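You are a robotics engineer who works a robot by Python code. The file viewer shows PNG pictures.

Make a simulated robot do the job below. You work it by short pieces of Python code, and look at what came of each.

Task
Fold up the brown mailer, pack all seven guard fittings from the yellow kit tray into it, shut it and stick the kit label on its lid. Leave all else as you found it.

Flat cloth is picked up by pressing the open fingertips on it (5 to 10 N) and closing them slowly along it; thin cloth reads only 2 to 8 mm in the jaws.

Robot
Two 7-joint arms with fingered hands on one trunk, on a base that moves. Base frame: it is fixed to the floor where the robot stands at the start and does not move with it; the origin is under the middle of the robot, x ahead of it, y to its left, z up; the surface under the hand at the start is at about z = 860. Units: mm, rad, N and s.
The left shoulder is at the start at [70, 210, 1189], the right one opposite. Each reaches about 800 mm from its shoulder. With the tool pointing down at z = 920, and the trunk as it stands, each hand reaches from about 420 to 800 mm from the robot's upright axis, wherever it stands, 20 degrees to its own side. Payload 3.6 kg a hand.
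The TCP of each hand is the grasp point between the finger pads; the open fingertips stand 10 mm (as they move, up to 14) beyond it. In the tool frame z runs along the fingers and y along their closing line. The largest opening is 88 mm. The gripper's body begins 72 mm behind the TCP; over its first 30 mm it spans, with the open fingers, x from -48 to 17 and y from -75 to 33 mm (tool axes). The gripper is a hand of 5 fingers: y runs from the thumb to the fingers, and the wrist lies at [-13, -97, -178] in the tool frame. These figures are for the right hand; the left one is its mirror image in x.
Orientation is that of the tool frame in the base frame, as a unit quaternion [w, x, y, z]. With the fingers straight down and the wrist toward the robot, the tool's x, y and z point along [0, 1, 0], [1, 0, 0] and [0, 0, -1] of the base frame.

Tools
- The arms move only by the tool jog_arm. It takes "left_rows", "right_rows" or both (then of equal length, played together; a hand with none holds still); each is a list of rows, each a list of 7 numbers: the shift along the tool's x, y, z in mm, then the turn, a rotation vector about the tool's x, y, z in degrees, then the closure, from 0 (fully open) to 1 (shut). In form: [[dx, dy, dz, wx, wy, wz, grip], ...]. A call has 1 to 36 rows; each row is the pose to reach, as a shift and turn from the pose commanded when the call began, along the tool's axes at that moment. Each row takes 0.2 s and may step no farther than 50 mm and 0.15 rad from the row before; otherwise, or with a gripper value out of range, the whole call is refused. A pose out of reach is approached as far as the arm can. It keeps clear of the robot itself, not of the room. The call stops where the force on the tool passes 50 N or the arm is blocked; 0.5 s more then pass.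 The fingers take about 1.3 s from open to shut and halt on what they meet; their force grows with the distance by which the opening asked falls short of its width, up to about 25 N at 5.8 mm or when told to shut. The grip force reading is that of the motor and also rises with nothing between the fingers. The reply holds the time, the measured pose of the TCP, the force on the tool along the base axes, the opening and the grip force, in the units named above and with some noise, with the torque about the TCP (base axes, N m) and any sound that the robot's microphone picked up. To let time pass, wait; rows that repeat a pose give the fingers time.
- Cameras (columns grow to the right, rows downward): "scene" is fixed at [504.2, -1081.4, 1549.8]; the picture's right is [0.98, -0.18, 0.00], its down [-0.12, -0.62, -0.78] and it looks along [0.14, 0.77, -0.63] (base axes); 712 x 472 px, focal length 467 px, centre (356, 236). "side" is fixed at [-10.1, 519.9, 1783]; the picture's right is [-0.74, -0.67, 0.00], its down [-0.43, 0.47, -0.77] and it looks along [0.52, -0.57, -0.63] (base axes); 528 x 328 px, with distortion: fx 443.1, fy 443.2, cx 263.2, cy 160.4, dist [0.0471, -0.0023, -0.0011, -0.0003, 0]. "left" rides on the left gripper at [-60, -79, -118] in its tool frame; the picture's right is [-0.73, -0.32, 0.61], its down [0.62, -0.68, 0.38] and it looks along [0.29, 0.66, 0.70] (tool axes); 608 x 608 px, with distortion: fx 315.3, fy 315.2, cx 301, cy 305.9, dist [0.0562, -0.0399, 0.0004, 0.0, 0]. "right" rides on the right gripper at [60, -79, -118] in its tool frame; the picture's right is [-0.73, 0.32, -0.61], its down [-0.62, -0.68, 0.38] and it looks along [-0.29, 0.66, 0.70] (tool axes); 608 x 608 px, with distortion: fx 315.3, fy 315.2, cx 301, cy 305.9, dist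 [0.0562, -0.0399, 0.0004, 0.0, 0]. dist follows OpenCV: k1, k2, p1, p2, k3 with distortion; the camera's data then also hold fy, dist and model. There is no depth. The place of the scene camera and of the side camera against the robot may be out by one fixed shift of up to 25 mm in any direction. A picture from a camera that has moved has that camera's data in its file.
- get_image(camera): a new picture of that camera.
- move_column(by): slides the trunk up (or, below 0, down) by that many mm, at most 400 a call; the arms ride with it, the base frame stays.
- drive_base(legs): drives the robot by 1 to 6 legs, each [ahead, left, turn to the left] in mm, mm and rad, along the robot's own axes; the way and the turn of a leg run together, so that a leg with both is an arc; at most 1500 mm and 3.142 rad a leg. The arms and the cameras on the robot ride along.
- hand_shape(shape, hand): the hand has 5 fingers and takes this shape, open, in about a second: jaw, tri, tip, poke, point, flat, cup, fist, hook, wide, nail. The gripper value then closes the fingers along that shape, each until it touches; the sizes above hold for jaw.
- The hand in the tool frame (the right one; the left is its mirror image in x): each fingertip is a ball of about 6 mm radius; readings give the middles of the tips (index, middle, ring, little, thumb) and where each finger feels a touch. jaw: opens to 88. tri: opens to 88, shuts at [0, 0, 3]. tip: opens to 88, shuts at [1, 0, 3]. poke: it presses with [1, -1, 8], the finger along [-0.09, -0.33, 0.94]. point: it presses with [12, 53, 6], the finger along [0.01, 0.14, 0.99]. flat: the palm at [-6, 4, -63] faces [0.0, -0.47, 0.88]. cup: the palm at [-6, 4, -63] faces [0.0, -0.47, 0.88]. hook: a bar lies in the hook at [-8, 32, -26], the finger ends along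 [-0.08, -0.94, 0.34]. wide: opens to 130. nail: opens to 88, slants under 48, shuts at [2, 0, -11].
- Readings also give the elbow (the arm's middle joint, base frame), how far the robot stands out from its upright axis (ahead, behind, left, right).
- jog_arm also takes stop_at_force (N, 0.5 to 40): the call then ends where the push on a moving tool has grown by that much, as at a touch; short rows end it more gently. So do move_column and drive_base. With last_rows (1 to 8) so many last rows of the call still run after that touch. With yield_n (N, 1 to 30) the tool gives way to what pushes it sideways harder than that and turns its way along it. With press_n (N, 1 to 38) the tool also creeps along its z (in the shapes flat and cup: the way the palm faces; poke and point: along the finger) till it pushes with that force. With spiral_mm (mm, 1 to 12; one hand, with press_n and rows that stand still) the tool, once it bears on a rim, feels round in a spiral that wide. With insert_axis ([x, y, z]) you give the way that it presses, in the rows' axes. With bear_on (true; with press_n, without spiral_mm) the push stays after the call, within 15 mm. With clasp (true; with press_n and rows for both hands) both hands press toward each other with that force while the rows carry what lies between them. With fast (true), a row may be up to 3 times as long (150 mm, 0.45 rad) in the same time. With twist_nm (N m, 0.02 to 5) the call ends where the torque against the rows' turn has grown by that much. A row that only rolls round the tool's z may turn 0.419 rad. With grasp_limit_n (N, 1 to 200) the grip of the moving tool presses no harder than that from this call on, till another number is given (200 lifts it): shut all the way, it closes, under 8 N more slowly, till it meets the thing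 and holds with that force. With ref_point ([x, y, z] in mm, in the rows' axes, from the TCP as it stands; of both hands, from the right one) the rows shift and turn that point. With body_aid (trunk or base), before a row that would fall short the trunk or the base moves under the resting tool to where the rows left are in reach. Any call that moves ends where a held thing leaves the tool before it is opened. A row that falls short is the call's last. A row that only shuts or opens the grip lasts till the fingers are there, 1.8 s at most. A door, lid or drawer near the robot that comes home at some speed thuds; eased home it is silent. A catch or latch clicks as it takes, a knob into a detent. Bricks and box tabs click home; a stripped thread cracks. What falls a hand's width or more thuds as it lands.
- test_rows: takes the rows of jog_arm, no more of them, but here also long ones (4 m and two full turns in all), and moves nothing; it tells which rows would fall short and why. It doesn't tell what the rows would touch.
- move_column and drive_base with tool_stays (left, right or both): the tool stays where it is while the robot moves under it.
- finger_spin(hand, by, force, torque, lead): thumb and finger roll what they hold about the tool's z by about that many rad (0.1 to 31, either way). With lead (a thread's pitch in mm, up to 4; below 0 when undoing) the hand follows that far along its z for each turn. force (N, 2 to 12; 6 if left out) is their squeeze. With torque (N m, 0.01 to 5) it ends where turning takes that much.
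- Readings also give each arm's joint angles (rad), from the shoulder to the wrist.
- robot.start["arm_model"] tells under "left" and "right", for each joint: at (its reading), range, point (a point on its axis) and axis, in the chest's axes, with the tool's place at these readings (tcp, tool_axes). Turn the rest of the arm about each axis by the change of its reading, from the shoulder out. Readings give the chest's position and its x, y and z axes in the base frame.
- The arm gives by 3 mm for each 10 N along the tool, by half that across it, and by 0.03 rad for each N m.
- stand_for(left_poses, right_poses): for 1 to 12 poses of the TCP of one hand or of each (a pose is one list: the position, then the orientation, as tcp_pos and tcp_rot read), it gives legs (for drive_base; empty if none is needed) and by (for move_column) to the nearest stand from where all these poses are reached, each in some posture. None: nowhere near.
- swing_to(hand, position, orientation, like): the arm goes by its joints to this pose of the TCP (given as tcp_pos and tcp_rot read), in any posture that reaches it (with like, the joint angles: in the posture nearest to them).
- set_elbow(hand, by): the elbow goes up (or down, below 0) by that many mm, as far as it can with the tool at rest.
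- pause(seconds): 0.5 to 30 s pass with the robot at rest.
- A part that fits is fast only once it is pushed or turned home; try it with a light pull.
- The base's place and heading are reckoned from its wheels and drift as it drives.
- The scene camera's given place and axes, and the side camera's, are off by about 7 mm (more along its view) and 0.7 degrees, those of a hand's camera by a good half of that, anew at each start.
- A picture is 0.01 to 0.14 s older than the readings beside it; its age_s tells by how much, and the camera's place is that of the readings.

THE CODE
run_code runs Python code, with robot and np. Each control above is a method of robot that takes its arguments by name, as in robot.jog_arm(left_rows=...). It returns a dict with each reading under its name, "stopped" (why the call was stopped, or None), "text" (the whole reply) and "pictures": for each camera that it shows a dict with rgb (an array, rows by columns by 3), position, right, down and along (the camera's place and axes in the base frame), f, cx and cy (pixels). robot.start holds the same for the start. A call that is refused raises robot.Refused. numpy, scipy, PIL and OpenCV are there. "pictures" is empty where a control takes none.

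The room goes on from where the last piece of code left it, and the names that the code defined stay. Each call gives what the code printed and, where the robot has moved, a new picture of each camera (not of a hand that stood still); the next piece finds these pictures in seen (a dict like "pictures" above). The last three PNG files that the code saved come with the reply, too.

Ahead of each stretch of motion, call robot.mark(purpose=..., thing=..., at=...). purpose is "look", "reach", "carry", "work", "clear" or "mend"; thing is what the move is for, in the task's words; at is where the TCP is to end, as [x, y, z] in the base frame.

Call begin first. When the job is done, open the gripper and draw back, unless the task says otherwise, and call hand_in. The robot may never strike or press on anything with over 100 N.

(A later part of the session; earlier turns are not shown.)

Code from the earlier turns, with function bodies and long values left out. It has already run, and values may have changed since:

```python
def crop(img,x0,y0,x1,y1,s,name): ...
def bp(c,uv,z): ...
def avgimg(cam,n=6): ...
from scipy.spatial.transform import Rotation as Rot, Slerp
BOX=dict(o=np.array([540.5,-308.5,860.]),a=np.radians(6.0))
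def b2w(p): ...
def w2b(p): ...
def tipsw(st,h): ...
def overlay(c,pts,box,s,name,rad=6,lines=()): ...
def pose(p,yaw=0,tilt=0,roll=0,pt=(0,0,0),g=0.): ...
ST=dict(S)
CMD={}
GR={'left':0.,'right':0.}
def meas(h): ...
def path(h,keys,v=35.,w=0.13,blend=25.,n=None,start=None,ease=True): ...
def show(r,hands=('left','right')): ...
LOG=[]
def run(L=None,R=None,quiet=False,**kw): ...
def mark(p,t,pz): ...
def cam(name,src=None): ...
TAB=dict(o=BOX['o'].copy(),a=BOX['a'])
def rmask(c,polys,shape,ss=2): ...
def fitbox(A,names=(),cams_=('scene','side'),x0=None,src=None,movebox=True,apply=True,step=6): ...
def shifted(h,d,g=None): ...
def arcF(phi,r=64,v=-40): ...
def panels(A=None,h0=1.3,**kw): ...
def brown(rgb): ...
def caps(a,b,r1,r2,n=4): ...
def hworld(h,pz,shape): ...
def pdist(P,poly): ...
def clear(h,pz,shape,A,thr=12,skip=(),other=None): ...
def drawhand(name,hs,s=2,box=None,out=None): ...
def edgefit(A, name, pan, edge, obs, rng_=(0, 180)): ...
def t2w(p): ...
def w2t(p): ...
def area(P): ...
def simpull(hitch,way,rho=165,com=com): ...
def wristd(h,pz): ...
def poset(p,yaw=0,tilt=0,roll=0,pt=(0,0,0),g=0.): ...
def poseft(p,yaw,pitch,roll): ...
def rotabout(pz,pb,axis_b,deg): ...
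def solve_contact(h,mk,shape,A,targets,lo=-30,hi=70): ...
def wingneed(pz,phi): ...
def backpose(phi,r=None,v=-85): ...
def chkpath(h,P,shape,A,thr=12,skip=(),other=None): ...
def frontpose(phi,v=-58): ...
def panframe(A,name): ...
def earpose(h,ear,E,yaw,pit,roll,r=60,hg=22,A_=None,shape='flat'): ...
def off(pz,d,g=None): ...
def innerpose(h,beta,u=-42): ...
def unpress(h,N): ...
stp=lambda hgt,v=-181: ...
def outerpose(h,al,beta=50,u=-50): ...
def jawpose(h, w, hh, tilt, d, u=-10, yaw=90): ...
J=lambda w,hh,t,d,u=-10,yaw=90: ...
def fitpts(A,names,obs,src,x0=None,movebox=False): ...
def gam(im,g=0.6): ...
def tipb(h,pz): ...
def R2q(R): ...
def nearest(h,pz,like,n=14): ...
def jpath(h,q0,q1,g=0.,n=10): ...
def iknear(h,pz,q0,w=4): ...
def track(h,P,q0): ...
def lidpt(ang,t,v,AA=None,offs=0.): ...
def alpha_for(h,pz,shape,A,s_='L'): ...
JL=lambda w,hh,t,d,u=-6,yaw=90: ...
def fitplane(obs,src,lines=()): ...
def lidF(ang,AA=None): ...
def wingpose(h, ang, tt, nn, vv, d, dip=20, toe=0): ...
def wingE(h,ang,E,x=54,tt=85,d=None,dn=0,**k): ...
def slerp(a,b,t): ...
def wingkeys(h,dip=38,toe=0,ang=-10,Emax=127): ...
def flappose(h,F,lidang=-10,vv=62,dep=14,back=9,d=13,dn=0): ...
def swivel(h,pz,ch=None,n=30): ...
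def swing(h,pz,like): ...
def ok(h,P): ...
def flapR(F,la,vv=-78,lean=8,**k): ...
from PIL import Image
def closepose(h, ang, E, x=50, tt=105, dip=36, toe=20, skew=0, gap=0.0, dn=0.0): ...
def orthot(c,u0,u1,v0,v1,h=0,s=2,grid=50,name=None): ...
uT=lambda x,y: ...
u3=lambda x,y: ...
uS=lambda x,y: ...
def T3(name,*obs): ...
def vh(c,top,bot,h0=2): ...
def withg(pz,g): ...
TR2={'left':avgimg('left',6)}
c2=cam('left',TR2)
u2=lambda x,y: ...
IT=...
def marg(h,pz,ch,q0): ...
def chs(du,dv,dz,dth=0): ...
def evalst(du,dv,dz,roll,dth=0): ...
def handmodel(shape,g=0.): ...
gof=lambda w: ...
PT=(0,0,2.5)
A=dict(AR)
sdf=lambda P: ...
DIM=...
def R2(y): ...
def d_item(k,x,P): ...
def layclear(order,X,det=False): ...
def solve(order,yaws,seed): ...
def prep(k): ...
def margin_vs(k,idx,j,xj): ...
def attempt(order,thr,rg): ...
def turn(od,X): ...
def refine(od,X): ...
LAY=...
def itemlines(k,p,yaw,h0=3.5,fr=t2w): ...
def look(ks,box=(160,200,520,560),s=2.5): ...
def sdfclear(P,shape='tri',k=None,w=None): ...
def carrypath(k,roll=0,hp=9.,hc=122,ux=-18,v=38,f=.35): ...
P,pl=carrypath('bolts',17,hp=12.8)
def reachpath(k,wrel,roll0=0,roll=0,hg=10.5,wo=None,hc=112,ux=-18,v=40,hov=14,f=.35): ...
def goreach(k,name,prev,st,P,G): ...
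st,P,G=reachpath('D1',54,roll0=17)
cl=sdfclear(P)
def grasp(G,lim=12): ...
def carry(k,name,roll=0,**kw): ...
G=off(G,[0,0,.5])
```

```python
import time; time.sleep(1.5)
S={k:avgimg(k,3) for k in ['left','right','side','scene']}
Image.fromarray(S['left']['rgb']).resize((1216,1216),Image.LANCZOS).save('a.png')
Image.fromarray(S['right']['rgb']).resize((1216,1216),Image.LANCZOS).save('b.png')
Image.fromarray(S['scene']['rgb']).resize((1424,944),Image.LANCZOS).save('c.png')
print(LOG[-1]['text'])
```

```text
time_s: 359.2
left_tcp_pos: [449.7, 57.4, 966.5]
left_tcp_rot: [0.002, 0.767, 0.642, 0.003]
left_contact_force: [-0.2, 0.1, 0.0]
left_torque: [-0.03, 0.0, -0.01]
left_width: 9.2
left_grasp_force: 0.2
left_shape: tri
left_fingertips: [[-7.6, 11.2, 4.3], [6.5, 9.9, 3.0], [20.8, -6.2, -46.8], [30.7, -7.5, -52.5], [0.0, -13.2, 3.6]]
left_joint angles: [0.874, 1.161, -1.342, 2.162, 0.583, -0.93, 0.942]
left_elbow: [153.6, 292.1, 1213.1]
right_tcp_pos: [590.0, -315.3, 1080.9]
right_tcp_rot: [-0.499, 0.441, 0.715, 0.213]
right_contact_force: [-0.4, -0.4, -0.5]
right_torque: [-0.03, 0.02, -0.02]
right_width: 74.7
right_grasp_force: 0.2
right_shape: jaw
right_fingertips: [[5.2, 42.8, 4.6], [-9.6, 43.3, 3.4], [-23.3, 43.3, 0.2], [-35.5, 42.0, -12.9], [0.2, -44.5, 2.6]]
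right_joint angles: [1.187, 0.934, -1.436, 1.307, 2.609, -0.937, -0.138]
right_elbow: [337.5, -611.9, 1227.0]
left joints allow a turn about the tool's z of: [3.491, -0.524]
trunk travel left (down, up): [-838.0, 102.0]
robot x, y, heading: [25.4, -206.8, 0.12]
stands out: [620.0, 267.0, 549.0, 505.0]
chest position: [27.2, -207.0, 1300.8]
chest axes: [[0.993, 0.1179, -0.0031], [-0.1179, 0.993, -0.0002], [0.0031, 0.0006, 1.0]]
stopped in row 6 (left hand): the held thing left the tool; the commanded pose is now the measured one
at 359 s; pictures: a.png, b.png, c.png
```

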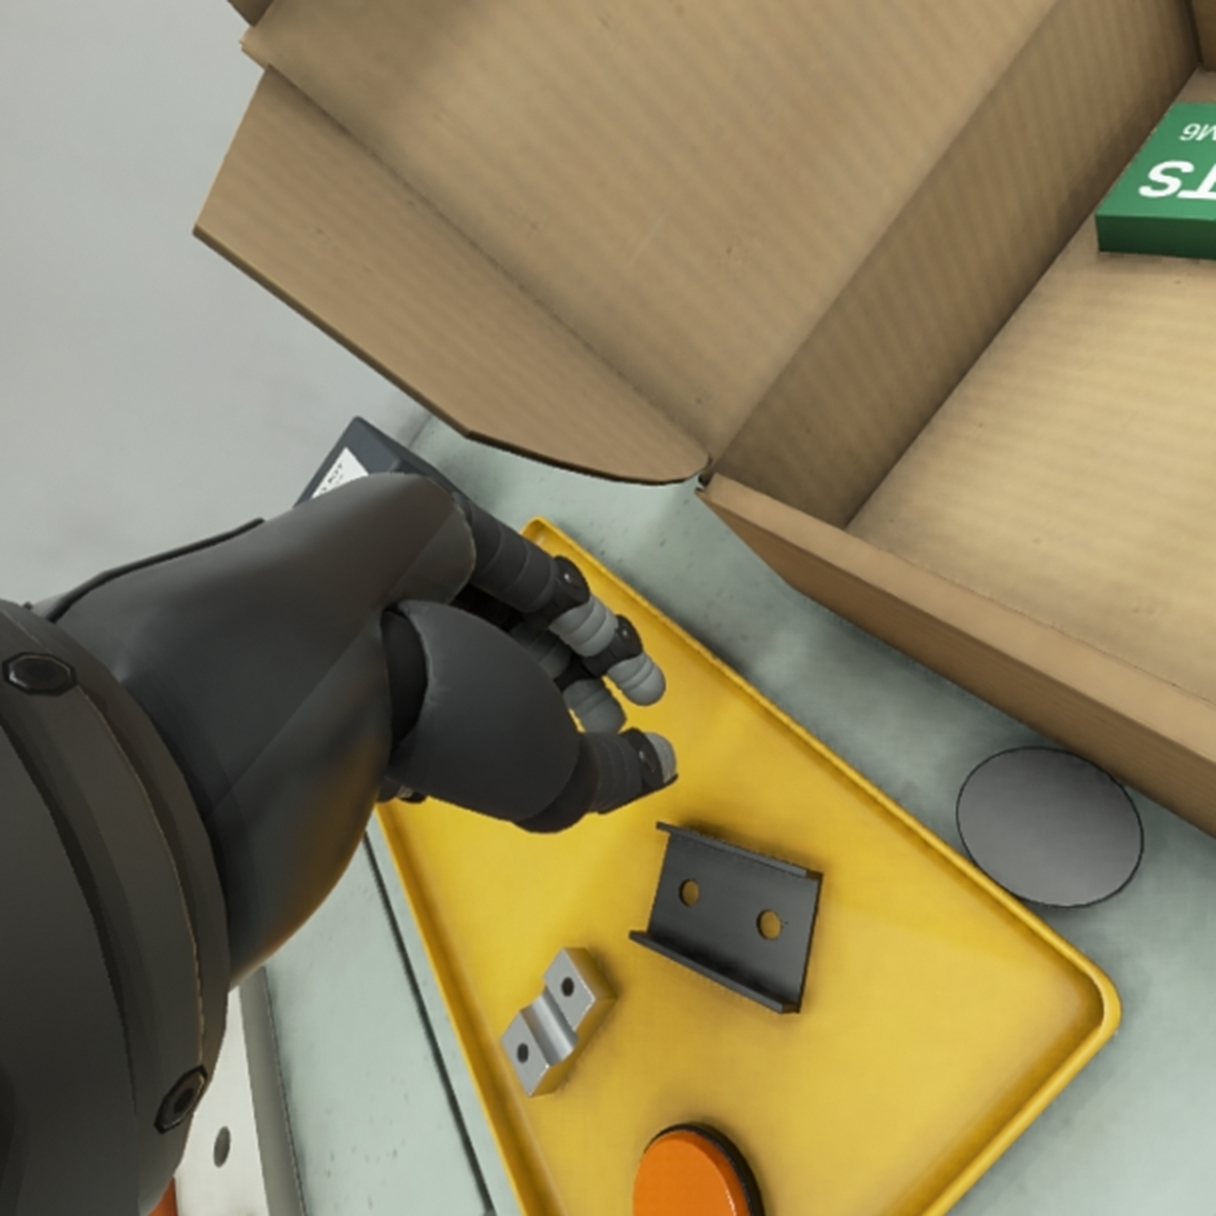

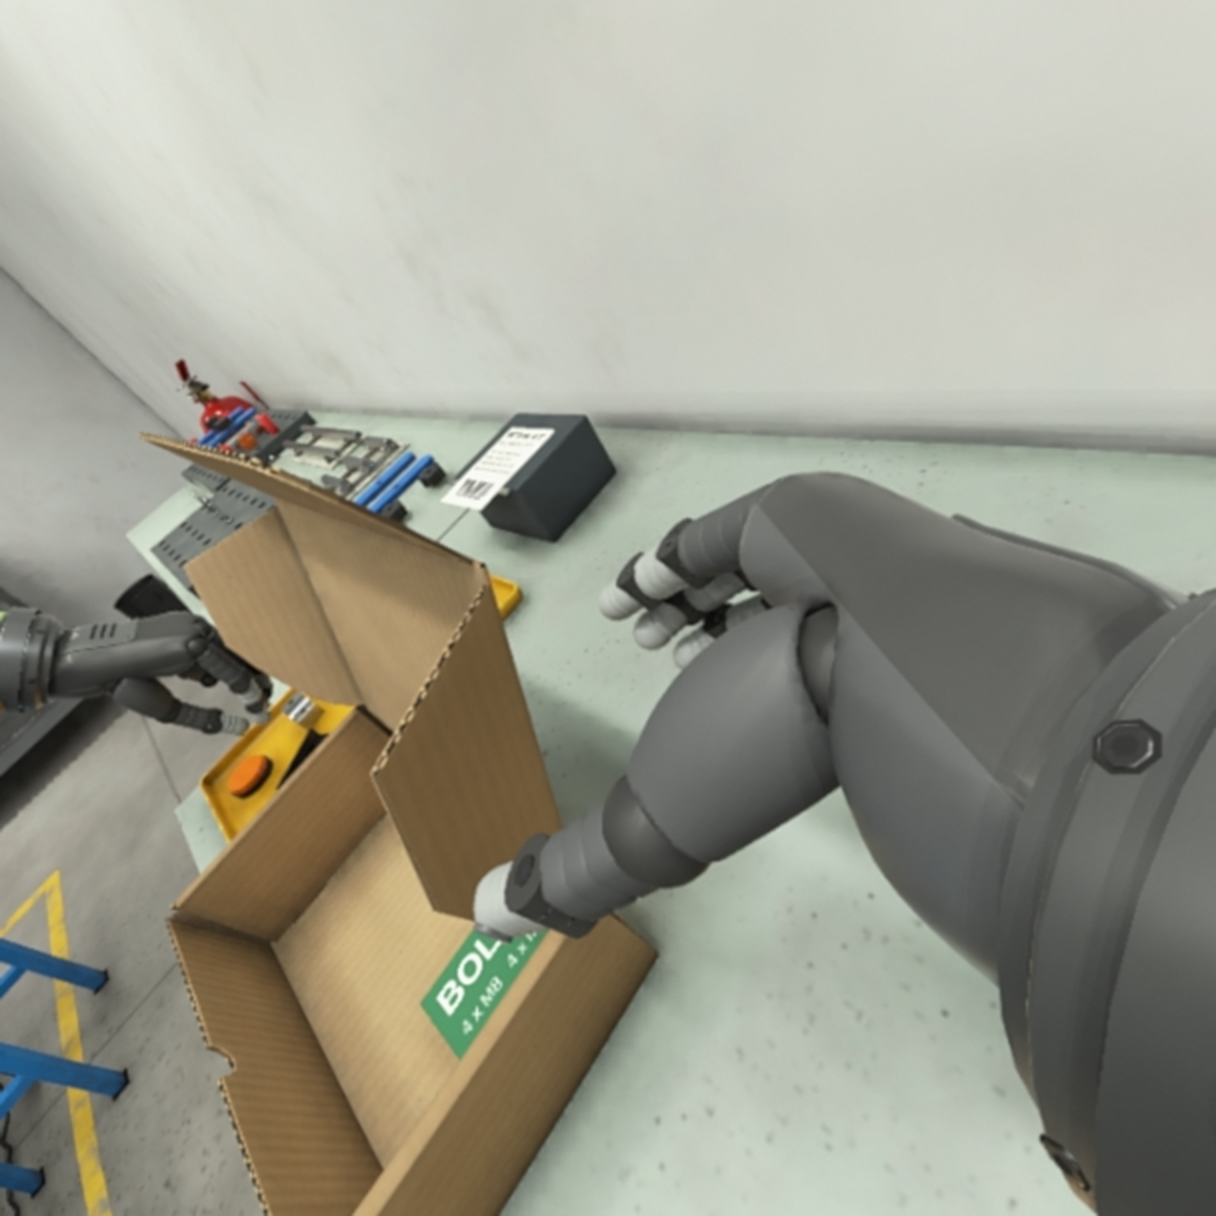

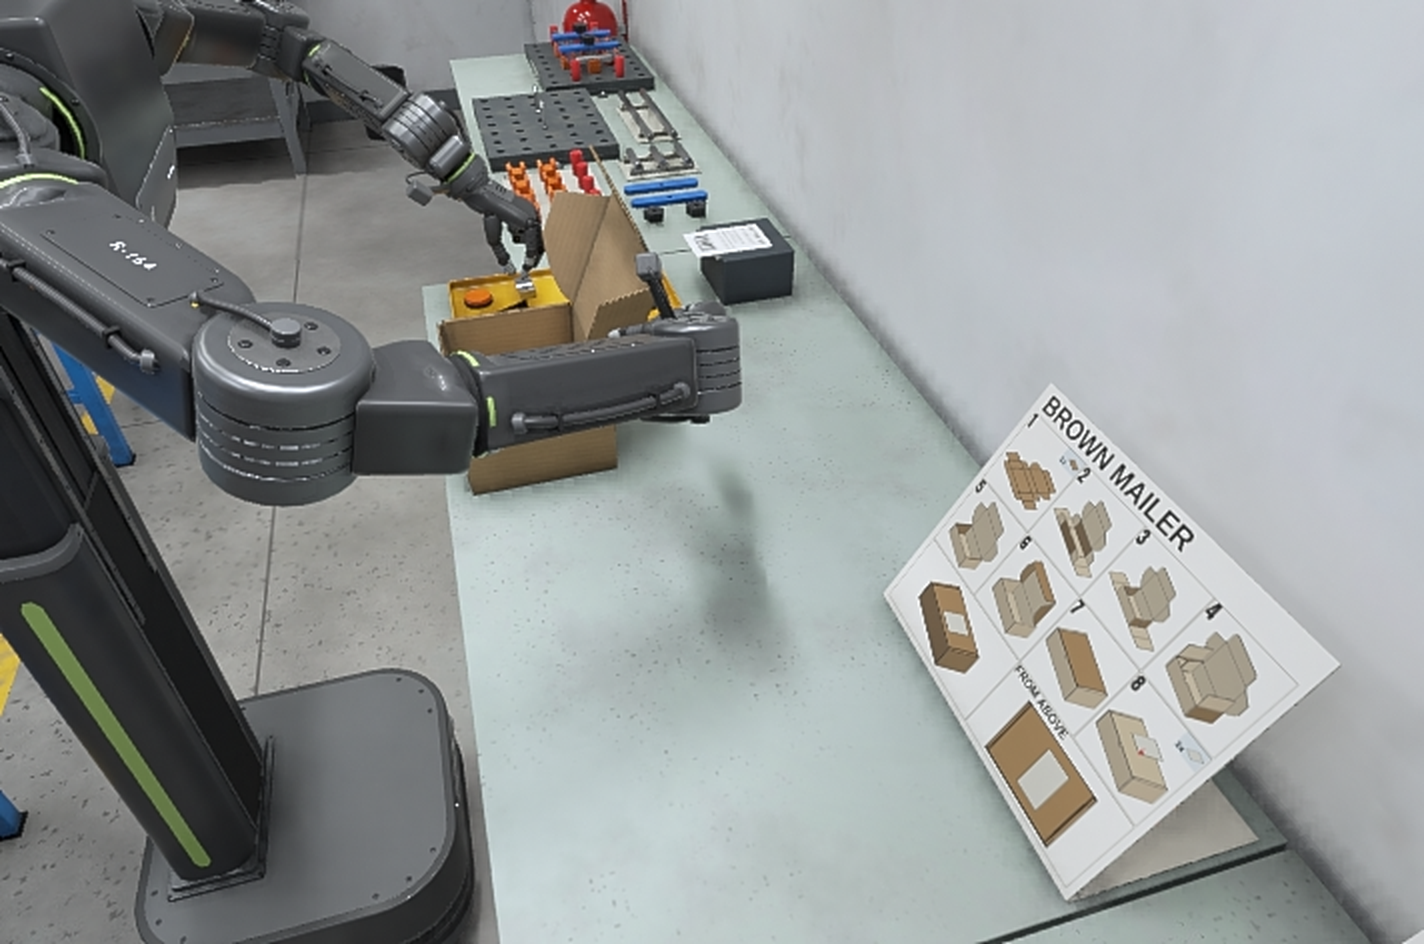

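```python
TR3={'left':avgimg('left',6)}; c4=cam('left',TR3)
crop(TR3['left']['rgb'],440,330,608,500,6,'a.png')
crop(TR3['left']['rgb'],240,440,420,608,6,'b.png')
crop(TR2['left']['rgb'],500,160,608,260,9,'c.png')
print(w2t(c4['position']))
```

```text
[-141.67  333.01  226.18]
at 359 s; pictures: a.png, b.png, c.png
```

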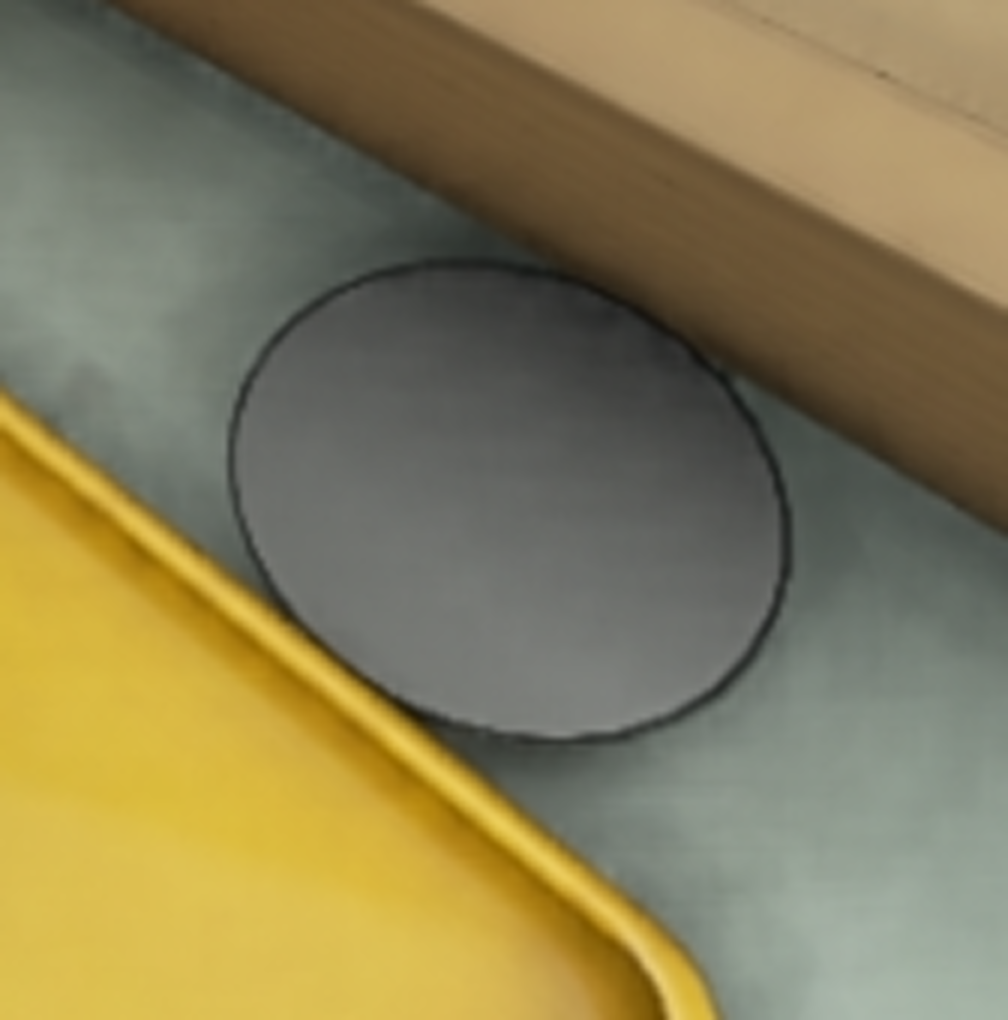

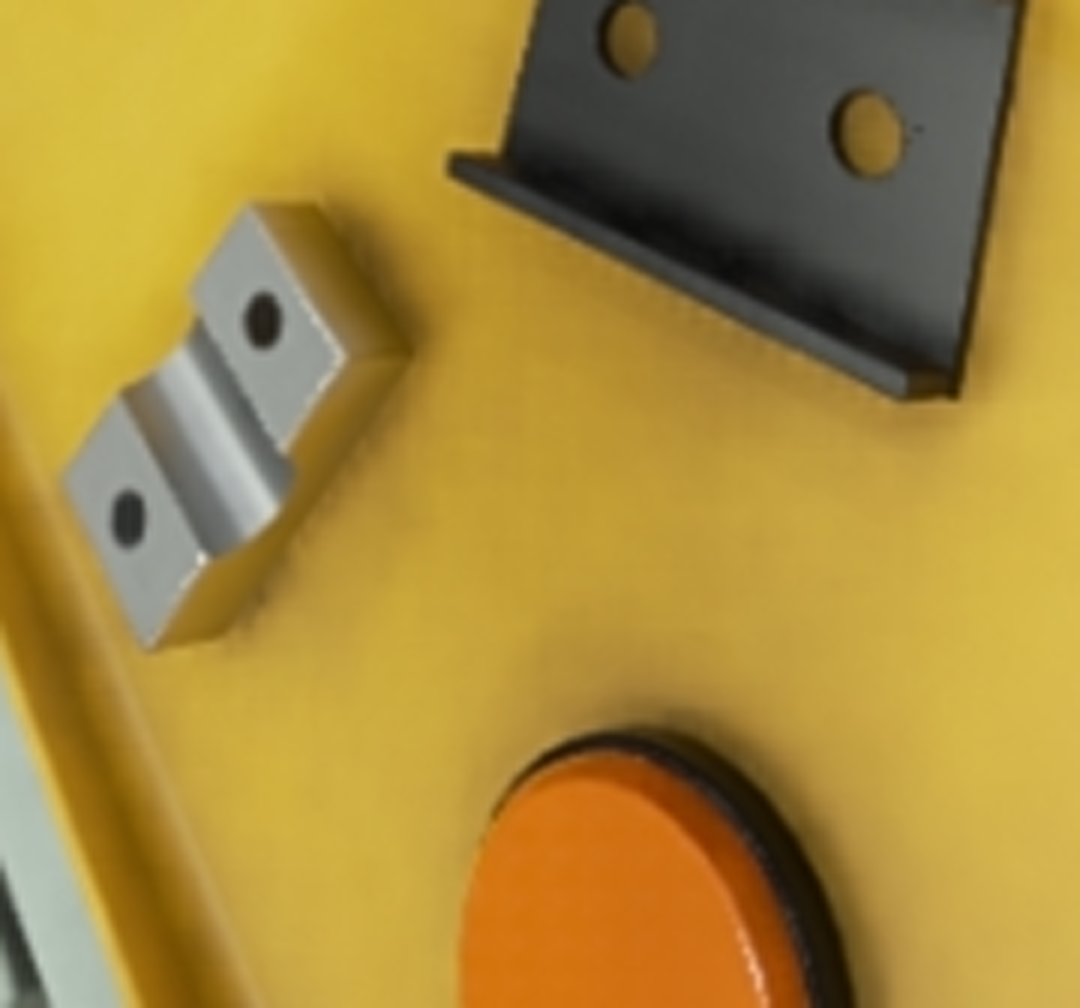

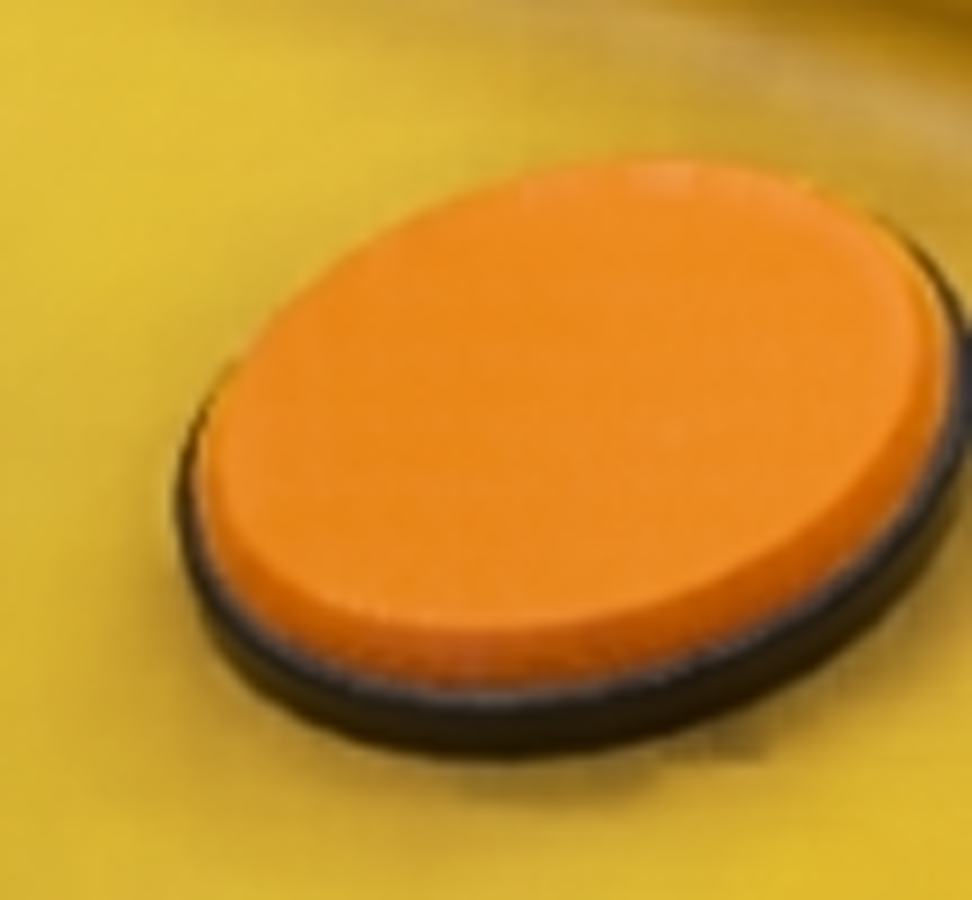

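```python
def circ(c,uvs,h):
    P=w2t(bp(c,np.array(uvs,float),860+h))[:,:2]; M=np.c_[2*P,np.ones(len(P))]; s=np.linalg.lstsq(M,(P**2).sum(1),rcond=None)[0]; r=np.sqrt(s[2]+s[0]**2+s[1]**2)
    return s[:2].round(1),round(r,2),(np.linalg.norm(P-s[:2],axis=1)-r).round(1)
ua=lambda L:[((x+.5)/6-.5+440,(y+.5)/6-.5+330) for x,y in L]; uc=lambda L:[((x+.5)/9-.5+500,(y+.5)/9-.5+160) for x,y in L]
for h in (8,10,12): print('fallen',h,circ(c4,ua([(226,455),(280,333),(450,256),(600,286),(720,368),(793,545),(720,696),(565,744),(430,718),(255,580)]),h))
# face-up reflector seen from TR2
for h in (3,4): print('base bottom',h,circ(c2,uc([(215,640),(340,735),(500,761),(680,732),(820,655),(925,545)]),h))
for h in (7,8,9): print('base top',h,circ(c2,uc([(240,625),(350,682),(490,703),(660,680),(800,615),(915,505),(965,400)]),h))
for h in (7,8,9): print('lens bottom',h,circ(c2,uc([(200,480),(245,605),(355,668),(490,689),(655,666),(795,598),(900,495),(950,370)]),h))
for h in (11,12,13,14): print('lens top',h,circ(c2,uc([(228,470),(275,565),(370,612),(490,628),(650,598),(790,520),(885,420),(915,330),(660,160),(450,205),(300,300)]),h))
print('wall foot',w2t(bp(c4,np.array(ua([(200,62),(500,238),(900,480)])),860)).round(1)); print('rim outer',w2t(bp(c4,np.array(ua([(60,432),(330,650),(560,835)])),860+15)).round(1))
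print('wall top outer',w2t(bp(c4,np.array(ua([(500,45),(900,255)])),860+83)).round(1))
```

```text
fallen 8 (array([-104.3,  322.4]), np.float64(21.33), array([-0. , -0.4,  0.2,  0. ,  0.1, -0.1,  0.1, -0.2, -0.2,  0.5]))
fallen 10 (array([-104.6,  322.5]), np.float64(21.14), array([-0. , -0.4,  0.2,  0. ,  0.1, -0.1,  0.1, -0.2, -0.2,  0.5]))
fallen 12 (array([-105. ,  322.6]), np.float64(20.94), array([-0. , -0.4,  0.2,  0. ,  0.1, -0.1,  0.1, -0.2, -0.2,  0.5]))
base bottom 3 (array([-102.4,  474.1]), np.float64(19.96), array([ 0. , -0.1,  0. ,  0.2, -0.2,  0.1]))
base bottom 4 (array([-101.9,  474.6]), np.float64(19.87), array([ 0. , -0.1,  0. ,  0.2, -0.2,  0.1]))
base top 7 (array([-104.5,  472.7]), np.float64(20.44), array([ 0. , -0.1,  0. ,  0.2, -0. , -0.3,  0.2]))
base top 8 (array([-103.9,  473.2]), np.float64(20.34), array([ 0. , -0.1,  0. ,  0.2, -0. , -0.3,  0.2]))
base top 9 (array([-103.4,  473.6]), np.float64(20.24), array([ 0. , -0.1,  0. ,  0.2, -0. , -0.3,  0.2]))
lens bottom 7 (array([-104.8,  472.4]), np.float64(19.68), array([ 0. , -0.1, -0.1,  0.1,  0.2, -0.1, -0.3,  0.2]))
lens bottom 8 (array([-104.2,  472.9]), np.float64(19.59), array([ 0. , -0.1, -0.1,  0.1,  0.2, -0.1, -0.3,  0.2]))
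lens bottom 9 (array([-103.7,  473.4]), np.float64(19.5), array([ 0. , -0.1, -0.1,  0.1,  0.2, -0.1, -0.3,  0.2]))
lens top 11 (array([-105.1,  472. ]), np.float64(17.93), array([-0.3,  0.1,  0.1,  0.3,  0. , -0.5, -0.2,  0.3,  0.3, -0.1, -0.1]))
lens top 12 (array([-104.6,  472.5]), np.float64(17.84), array([-0.3,  0.1,  0.1,  0.3,  0. , -0.5, -0.2,  0.3,  0.3, -0.1, -0.1]))
lens top 13 (array([-104.1,  473. ]), np.float64(17.76), array([-0.3,  0.1,  0.1,  0.3,  0. , -0.5, -0.2,  0.3,  0.2, -0.1, -0.1]))
lens top 14 (array([-103.5,  473.5]), np.float64(17.67), array([-0.3,  0.1,  0.1,  0.3,  0. , -0.5, -0.2,  0.3,  0.2, -0.1, -0.1]))
wall foot [[ -58.3  301.7    0. ]
 [ -90.3  301.2    0. ]
 [-124.4  301.1    0. ]]
rim outer [[ -76.3  342.7   15. ]
 [-104.5  342.6   15. ]
 [-124.4  342.5   15. ]]
wall top outer [[-102.2  302.3   83. ]
 [-124.3  302.1   83. ]]
at 359 s; pictures: none, as the robot has not moved
```

```python
IT['D1']=([-105,322,8],1.)
for rl in (-6,-9,-12):
    G=poset([-105,322.5,8.3],1.,roll=rl,pt=PT,g=gof(53)); print(rl,clear('left',G,'tri',A,thr=12,skip=('table','base','eFL','eBL','iL'))[:6],w2t(G[0]+G[1]@[7,26,3]).round(1))
G=poset([-105,322.8,8.3],1.,roll=-9,pt=PT,g=gof(53))
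K=[withg(off(G,[18,14,80]),gof(45)),off(G,[0,2,45]),off(G,[0,0,15])]; K[0]=(K[0][0],CMD['left'][1]@Rot.from_rotvec(.7*Rot.from_matrix(CMD['left'][1].T@G[1]).as_rotvec()).as_matrix(),gof(53))
P=path('left',K,v=22,w=.1); print(len(P),ok('left',P+[G]),sdfclear(P))
for rl in (0,-4,-9): print(rl,sdfclear([pose([24,65,8],-30,roll=rl,pt=PT,g=gof(48))]))
```

```text
-6 [(9, 'index', 'oL'), (11, 'palm', 'oL')] [-79.1 329.9   7.1]
-9 [(9, 'index', 'oL')] [-79.1 329.8   6.7]
-12 [(9, 'index', 'oL')] [-79.1 329.7   6.4]
7 True [(22, 'palm'), (22, 'index'), (24, 'index'), (17, 'index'), (13, 'index'), (10, 'index'), (9, 'index')]
0 [(9, 'palm')]
-4 [(4, 'palm')]
-9 [(-3, 'palm')]
at 359 s; pictures: scene, side
```

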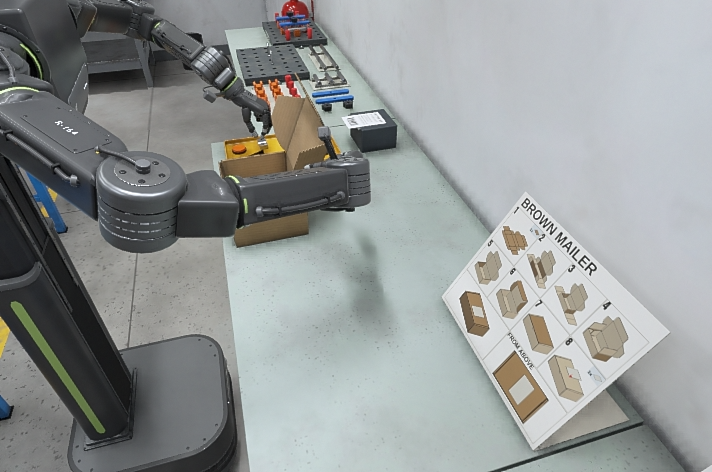

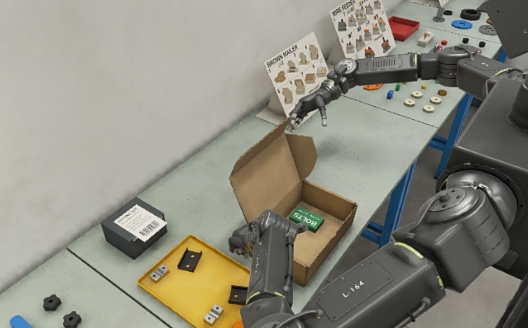

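```python
G=poset([-105,322.8,8.3],1.,roll=-4.5,pt=PT,g=gof(53))
K=[off(G,[18,16,85]),off(G,[0,3,45]),off(G,[0,0,15])]; K[0]=(K[0][0],CMD['left'][1]@Rot.from_rotvec(.75*Rot.from_matrix(CMD['left'][1].T@G[1]).as_rotvec()).as_matrix(),gof(53))
GR['left']=gof(12); P=path('left',K,v=22,w=.1); cl=sdfclear(P); print(len(P),cl)
if ok('left',P+[G]) and min(c[0] for c in cl)>=7:
    mark('mend','reflector',G); r=run(L=P); DIM['D1']=(41,41,15); 
    c=cam('left',{'left':avgimg('left',3)}); overlay(c,tipsw(ST,'left')[[0,1,4]],(180,220,480,520),3,'a.png',lines=itemlines('D1',*IT['D1'],h0=0))
```

```text
7 [(22, 'index'), (21, 'index'), (23, 'index'), (17, 'index'), (12, 'index'), (9, 'index'), (8, 'index')]
t 361.4 stopped: None
left tcp [-26.15 153.27  24.2 ] err [ 0.63  1.22 -1.59] 0.3 F [-0.36 -0.46 -0.4 ] w 55.5 gf 0.0 elb [-241.  436.  290.] q [ 0.61  1.   -1.39  2.17  0.12 -1.12  1.48]
  > left joints allow a turn about the tool's z of: [1.047, -0.349]
at 361 s; pictures: scene, left, side, a.png
```

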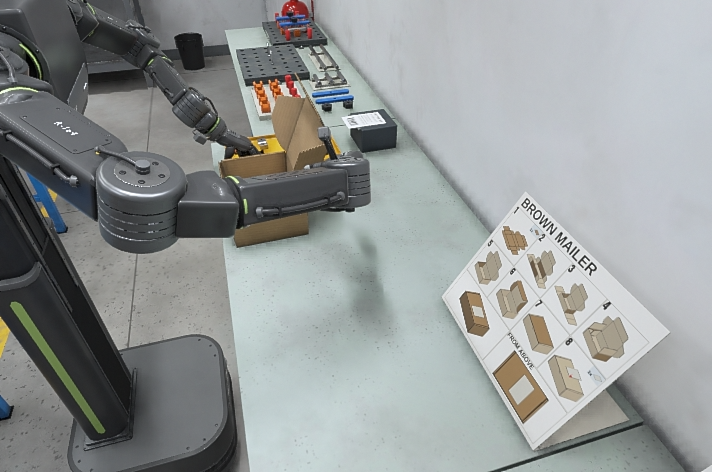

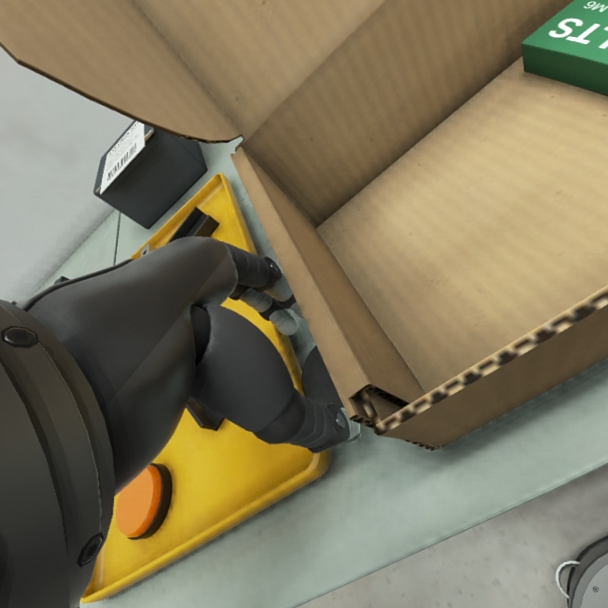

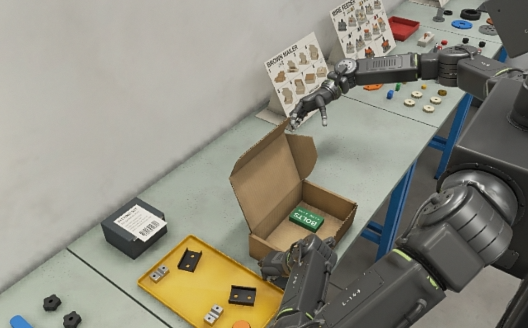

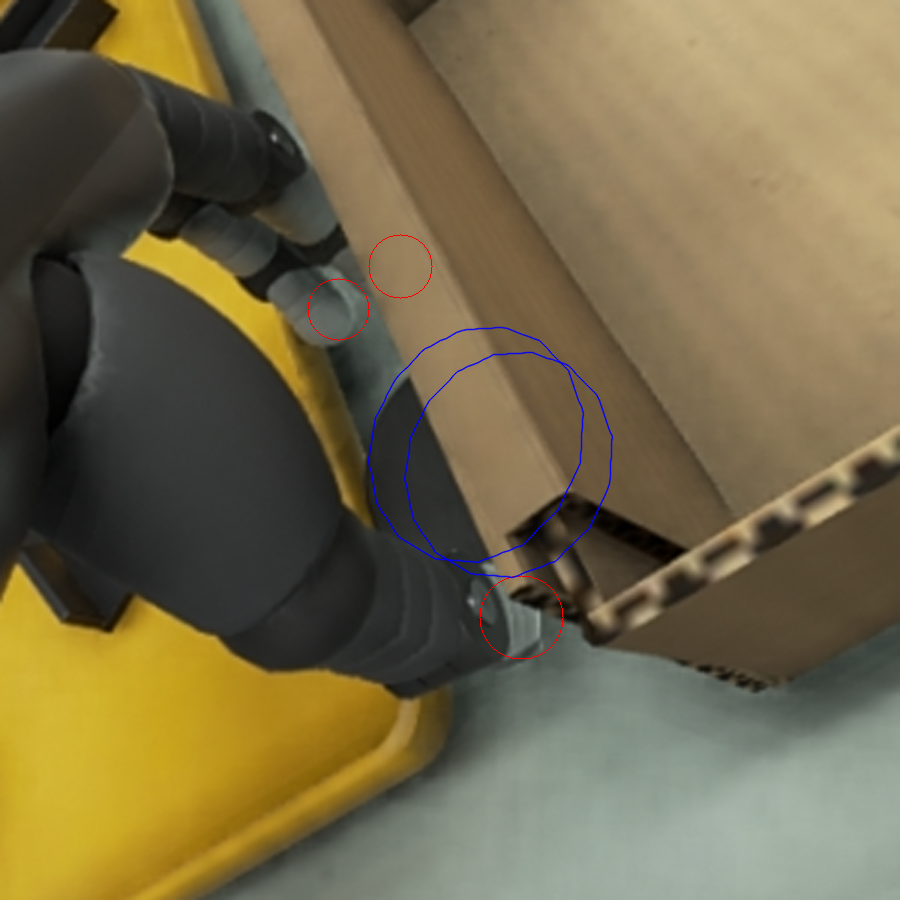

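```python
G=off(G,[0,-.5,0.3]); print(grasp(G,lim=10)); print(ST['left_fingertips'])
```

```text
t 363.9 stopped: None
left tcp [-24.91 153.52  11.2 ] err [1.88 1.96 0.11] 0.3 F [-0.44 -1.05  0.4 ] w 34.7 gf 10.7 elb [-239.  430.  283.] q [ 0.58  0.98 -1.4   2.12  0.09 -1.09  1.49]
  > left_mean force: [0.16, 0.22, 0.59]
  > left_touch: [[-6.0, 16.5, 2.7], [4.9, 16.2, 2.9], -, -, [0.1, -23.6, 3.0]]
  > right_mean force: [-0.19, -0.17, 0.07]
  > left joints allow a turn about the tool's z of: [1.047, -0.349]
[[ -82.2  317.1    9.1]
 [ -84.   331.1    7.3]
 [-132.5  323.1    9. ]]
True
[[-7.6, 20.8, 2.7], [6.5, 19.3, 3.5], [20.4, -6.2, -47.7], [30.8, -6.4, -52.5], [-0.6, -29.4, 2.2]]
at 364 s; pictures: scene, left, side
```

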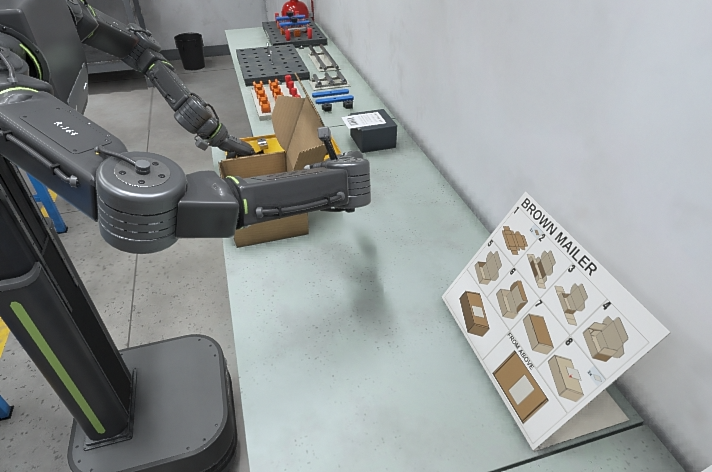

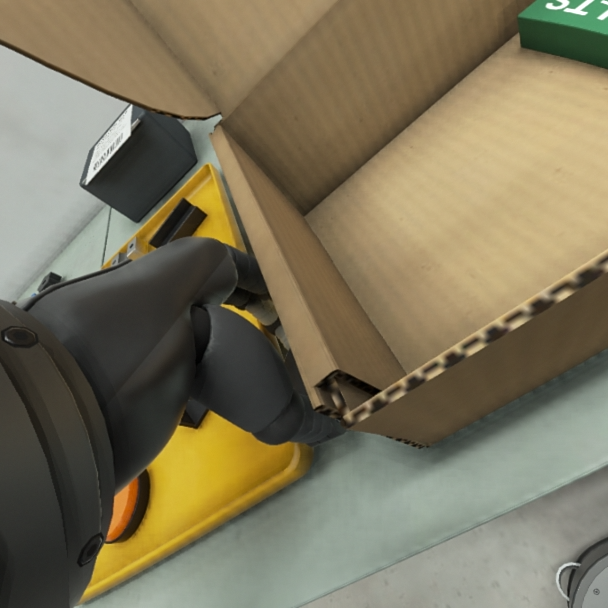

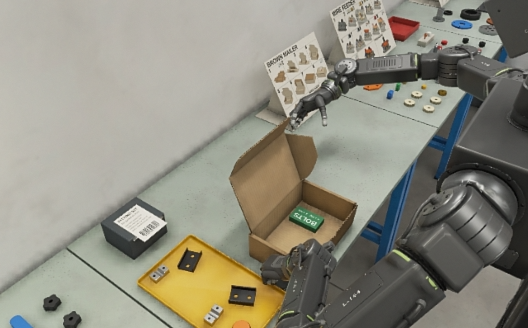

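```python
G1=withg(G,1.)
pl=pose([26,63.5,10.5],-30,roll=-1,pt=PT,g=1)
K=[off(G1,[0,7,55]),pose([-22,153,113],-6,roll=-4,pt=PT,g=1),pose([0,105,118],-18,roll=-3,pt=PT,g=1),off(pl,[-3,2,92]),off(pl,[0,0,55]),off(pl,[0,0,10])]
P0=[off(G1,[0,0,5]),off(G1,[0,1,14])]
P=P0+path('left',K,v=26,w=.1,blend=30,start=P0[-1]); cl=sdfclear(P,w=41); print(len(P),cl)
tt=np.linspace(0,2*np.pi,16); print([int(sdf(w2b(p[0]+(np.c_[20.5*np.cos(tt),20.5*np.sin(tt)-3.3,np.full(16,11.)])@p[1].T)).min()) for p in P])
if ok('left',P+[pl]) and min(c[0] for c in cl)>=7:
    mark('carry','reflector',pl); r=run(L=P)
    if not r['stopped']: r=run(L=[off(pl,[0,0,5]),off(pl,[0,0,1]),off(pl,[0,0,-1.5]),off(pl,[0,0,-3])],stop_at_force=2)
```

```text
14 [(7, 'index'), (8, 'index'), (10, 'index'), (12, 'index'), (12, 'index'), (18, 'index'), (16, 'middle'), (11, 'palm'), (13, 'palm'), (25, 'little'), (21, 'middle'), (12, 'middle'), (10, 'middle'), (8, 'middle')]
[1, 2, 4, 6, 6, 15, 23, 22, 21, 27, 34, 35, 35, 35]
t 367.4 stopped: None
left tcp [26.67 66.35 22.8 ] err [ 0.65  2.81 -0.2 ] 0.3 F [-0.38  0.96 -0.3 ] w 32.5 gf 9.5 elb [-178.  383.  275.] q [ 0.79  0.76 -1.44  1.92  0.4  -0.89  0.9 ]
  > left_touch: [[-7.2, 16.9, 3.4], [6.2, 15.7, 3.5], -, -, [0.4, -23.7, 2.8]]
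  > left joints allow a turn about the tool's z of: [0.698, -0.698]
t 368.8 stopped: stopped in row 4 (left hand): the force on the tool changed by as much as was asked; the commanded pose now lies on the row's line, as far along as the tool got
left tcp [27.65 64.61 12.9 ] err [0. 0. 0.] 0.0 F [0.76 0.4  0.4 ] w 32.5 gf 10.0 elb [-178.  382.  270.] q [ 0.78  0.75 -1.44  1.89  0.39 -0.87  0.9 ]
  > left_touch: [[-7.8, 16.8, 2.5], [4.4, 14.7, 3.0], -, -, [-1.4, -24.4, 3.7]]
  > left joints allow a turn about the tool's z of: [0.698, -0.698]
  > stopped in row 4 (left hand): the force on the tool changed by as much as was asked; the commanded pose now lies on the row's line, as far along as the tool got
at 369 s; pictures: scene, left, side
```

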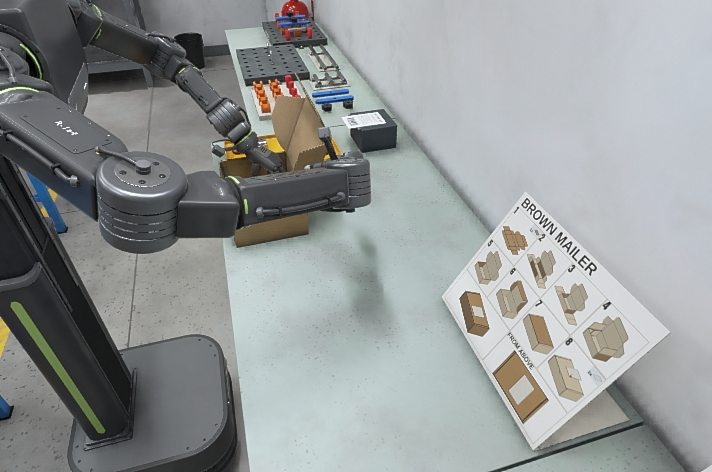

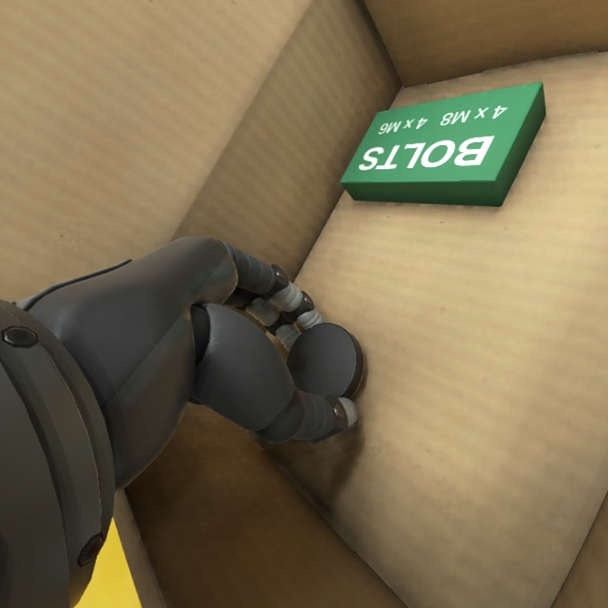

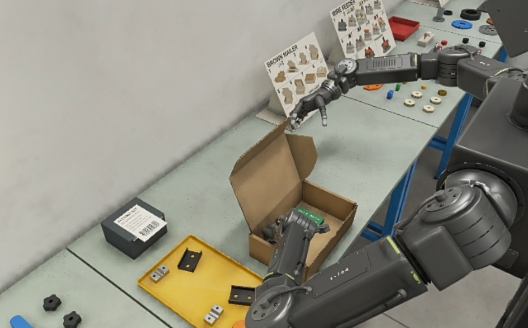

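```python
def cpath(keys,st,v=40,w=.125): return path('left',keys,v=v,w=w,blend=35,start=st)
g=gof(51); st=(CMD['left'][0],CMD['left'][1],gof(50))
G=poset([116.5,404,10],20.5,pt=PT,g=g)
K=[pose([22,66,62],-30,pt=PT,g=g),pose([2,75,112],-30,pt=PT,g=g),pose([-22,150,115],-25,pt=PT,g=g),pose([25,245,100],-12,pt=PT,g=g),pose([150,275,75],5,pt=PT,g=g),off(G,[0,8,42]),off(G,[0,0,15])]
P=cpath(K,st); cl=sdfclear(P+[G]); print(len(P),cl)
print(np.array(track('left',P+[G],np.array(ST['left_joint angles']))).round(2)[::3])
if ok('left',P+[G]) and min(c[0] for c in cl)>=7:
    r=goreach('P2','foot plate','reflector',st,P,G); c=look(['P2','C2'])
```

```text
14 [(10, 'middle'), (22, 'middle'), (27, 'little'), (16, 'palm'), (19, 'middle'), (25, 'index'), (52, 'index'), (80, 'index'), (79, 'cam'), (51, 'cam'), (31, 'cam'), (18, 'cam'), (6, 'cam'), (4, 'cam'), (8, 'cam')]
[[ 0.81  0.77 -1.43  1.95  0.43 -0.93  0.89]
 [ 0.88  1.01 -1.37  2.28  0.54 -1.07  0.93]
 [ 0.85  1.26 -1.34  2.19  0.59 -0.88  0.96]
 [ 0.91  1.07 -1.31  1.8   0.65 -0.9   0.99]
 [ 0.95  0.69 -1.29  1.35  0.52 -1.04  1.22]]
at 369 s; pictures: scene, side
```

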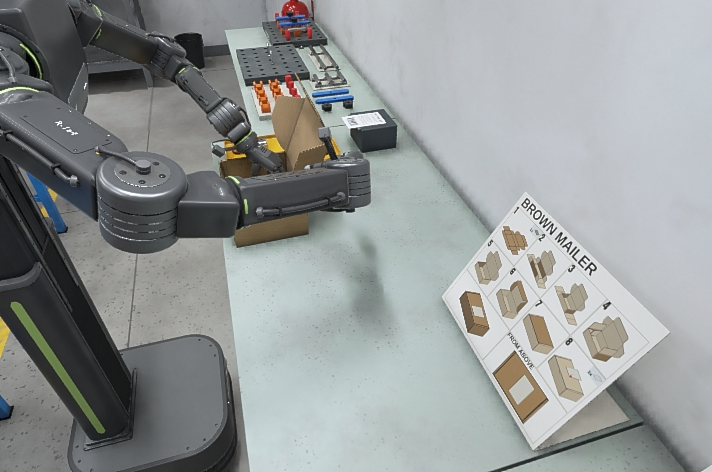

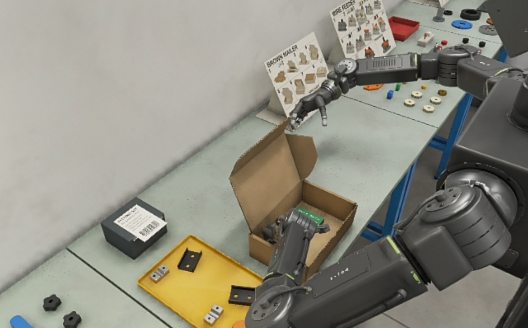

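```python
G=poset([116.5,404,10.3],20.5,roll=-7,pt=PT,g=g)
K=[pose([22,66,62],-30,pt=PT,g=g),pose([2,75,112],-30,pt=PT,g=g),pose([-22,150,115],-25,roll=-2,pt=PT,g=g),pose([25,235,100],-12,roll=-5,pt=PT,g=g),pose([150,258,72],8,roll=-7,pt=PT,g=g),off(G,[0,5,40]),off(G,[0,0,15])]
P=cpath(K,st); cl=sdfclear(P+[G]); print(len(P),cl)
if ok('left',P+[G]) and min(c[0] for c in cl)>=7:
    r=goreach('P2','foot plate','reflector',st,P,G); c=look(['P2','C2'])
```

```text
13 [(10, 'middle'), (22, 'middle'), (26, 'little'), (16, 'palm'), (18, 'middle'), (28, 'index'), (59, 'index'), (83, 'index'), (62, 'cam'), (36, 'cam'), (22, 'cam'), (15, 'cam'), (14, 'cam'), (16, 'cam')]
t 373.7 stopped: None
left tcp [195.43 231.46  24.5 ] err [-0.55  1.95 -3.28] 0.3 F [ 0.02 -0.61 -1.  ] w 52.0 gf 0.1 elb [-152.  370.  285.] q [ 0.87  0.7  -1.23  1.33  0.5  -0.91  1.26]
  > left joints allow a turn about the tool's z of: [0.524, -1.396]
at 374 s; pictures: scene, left, side, a.png
```

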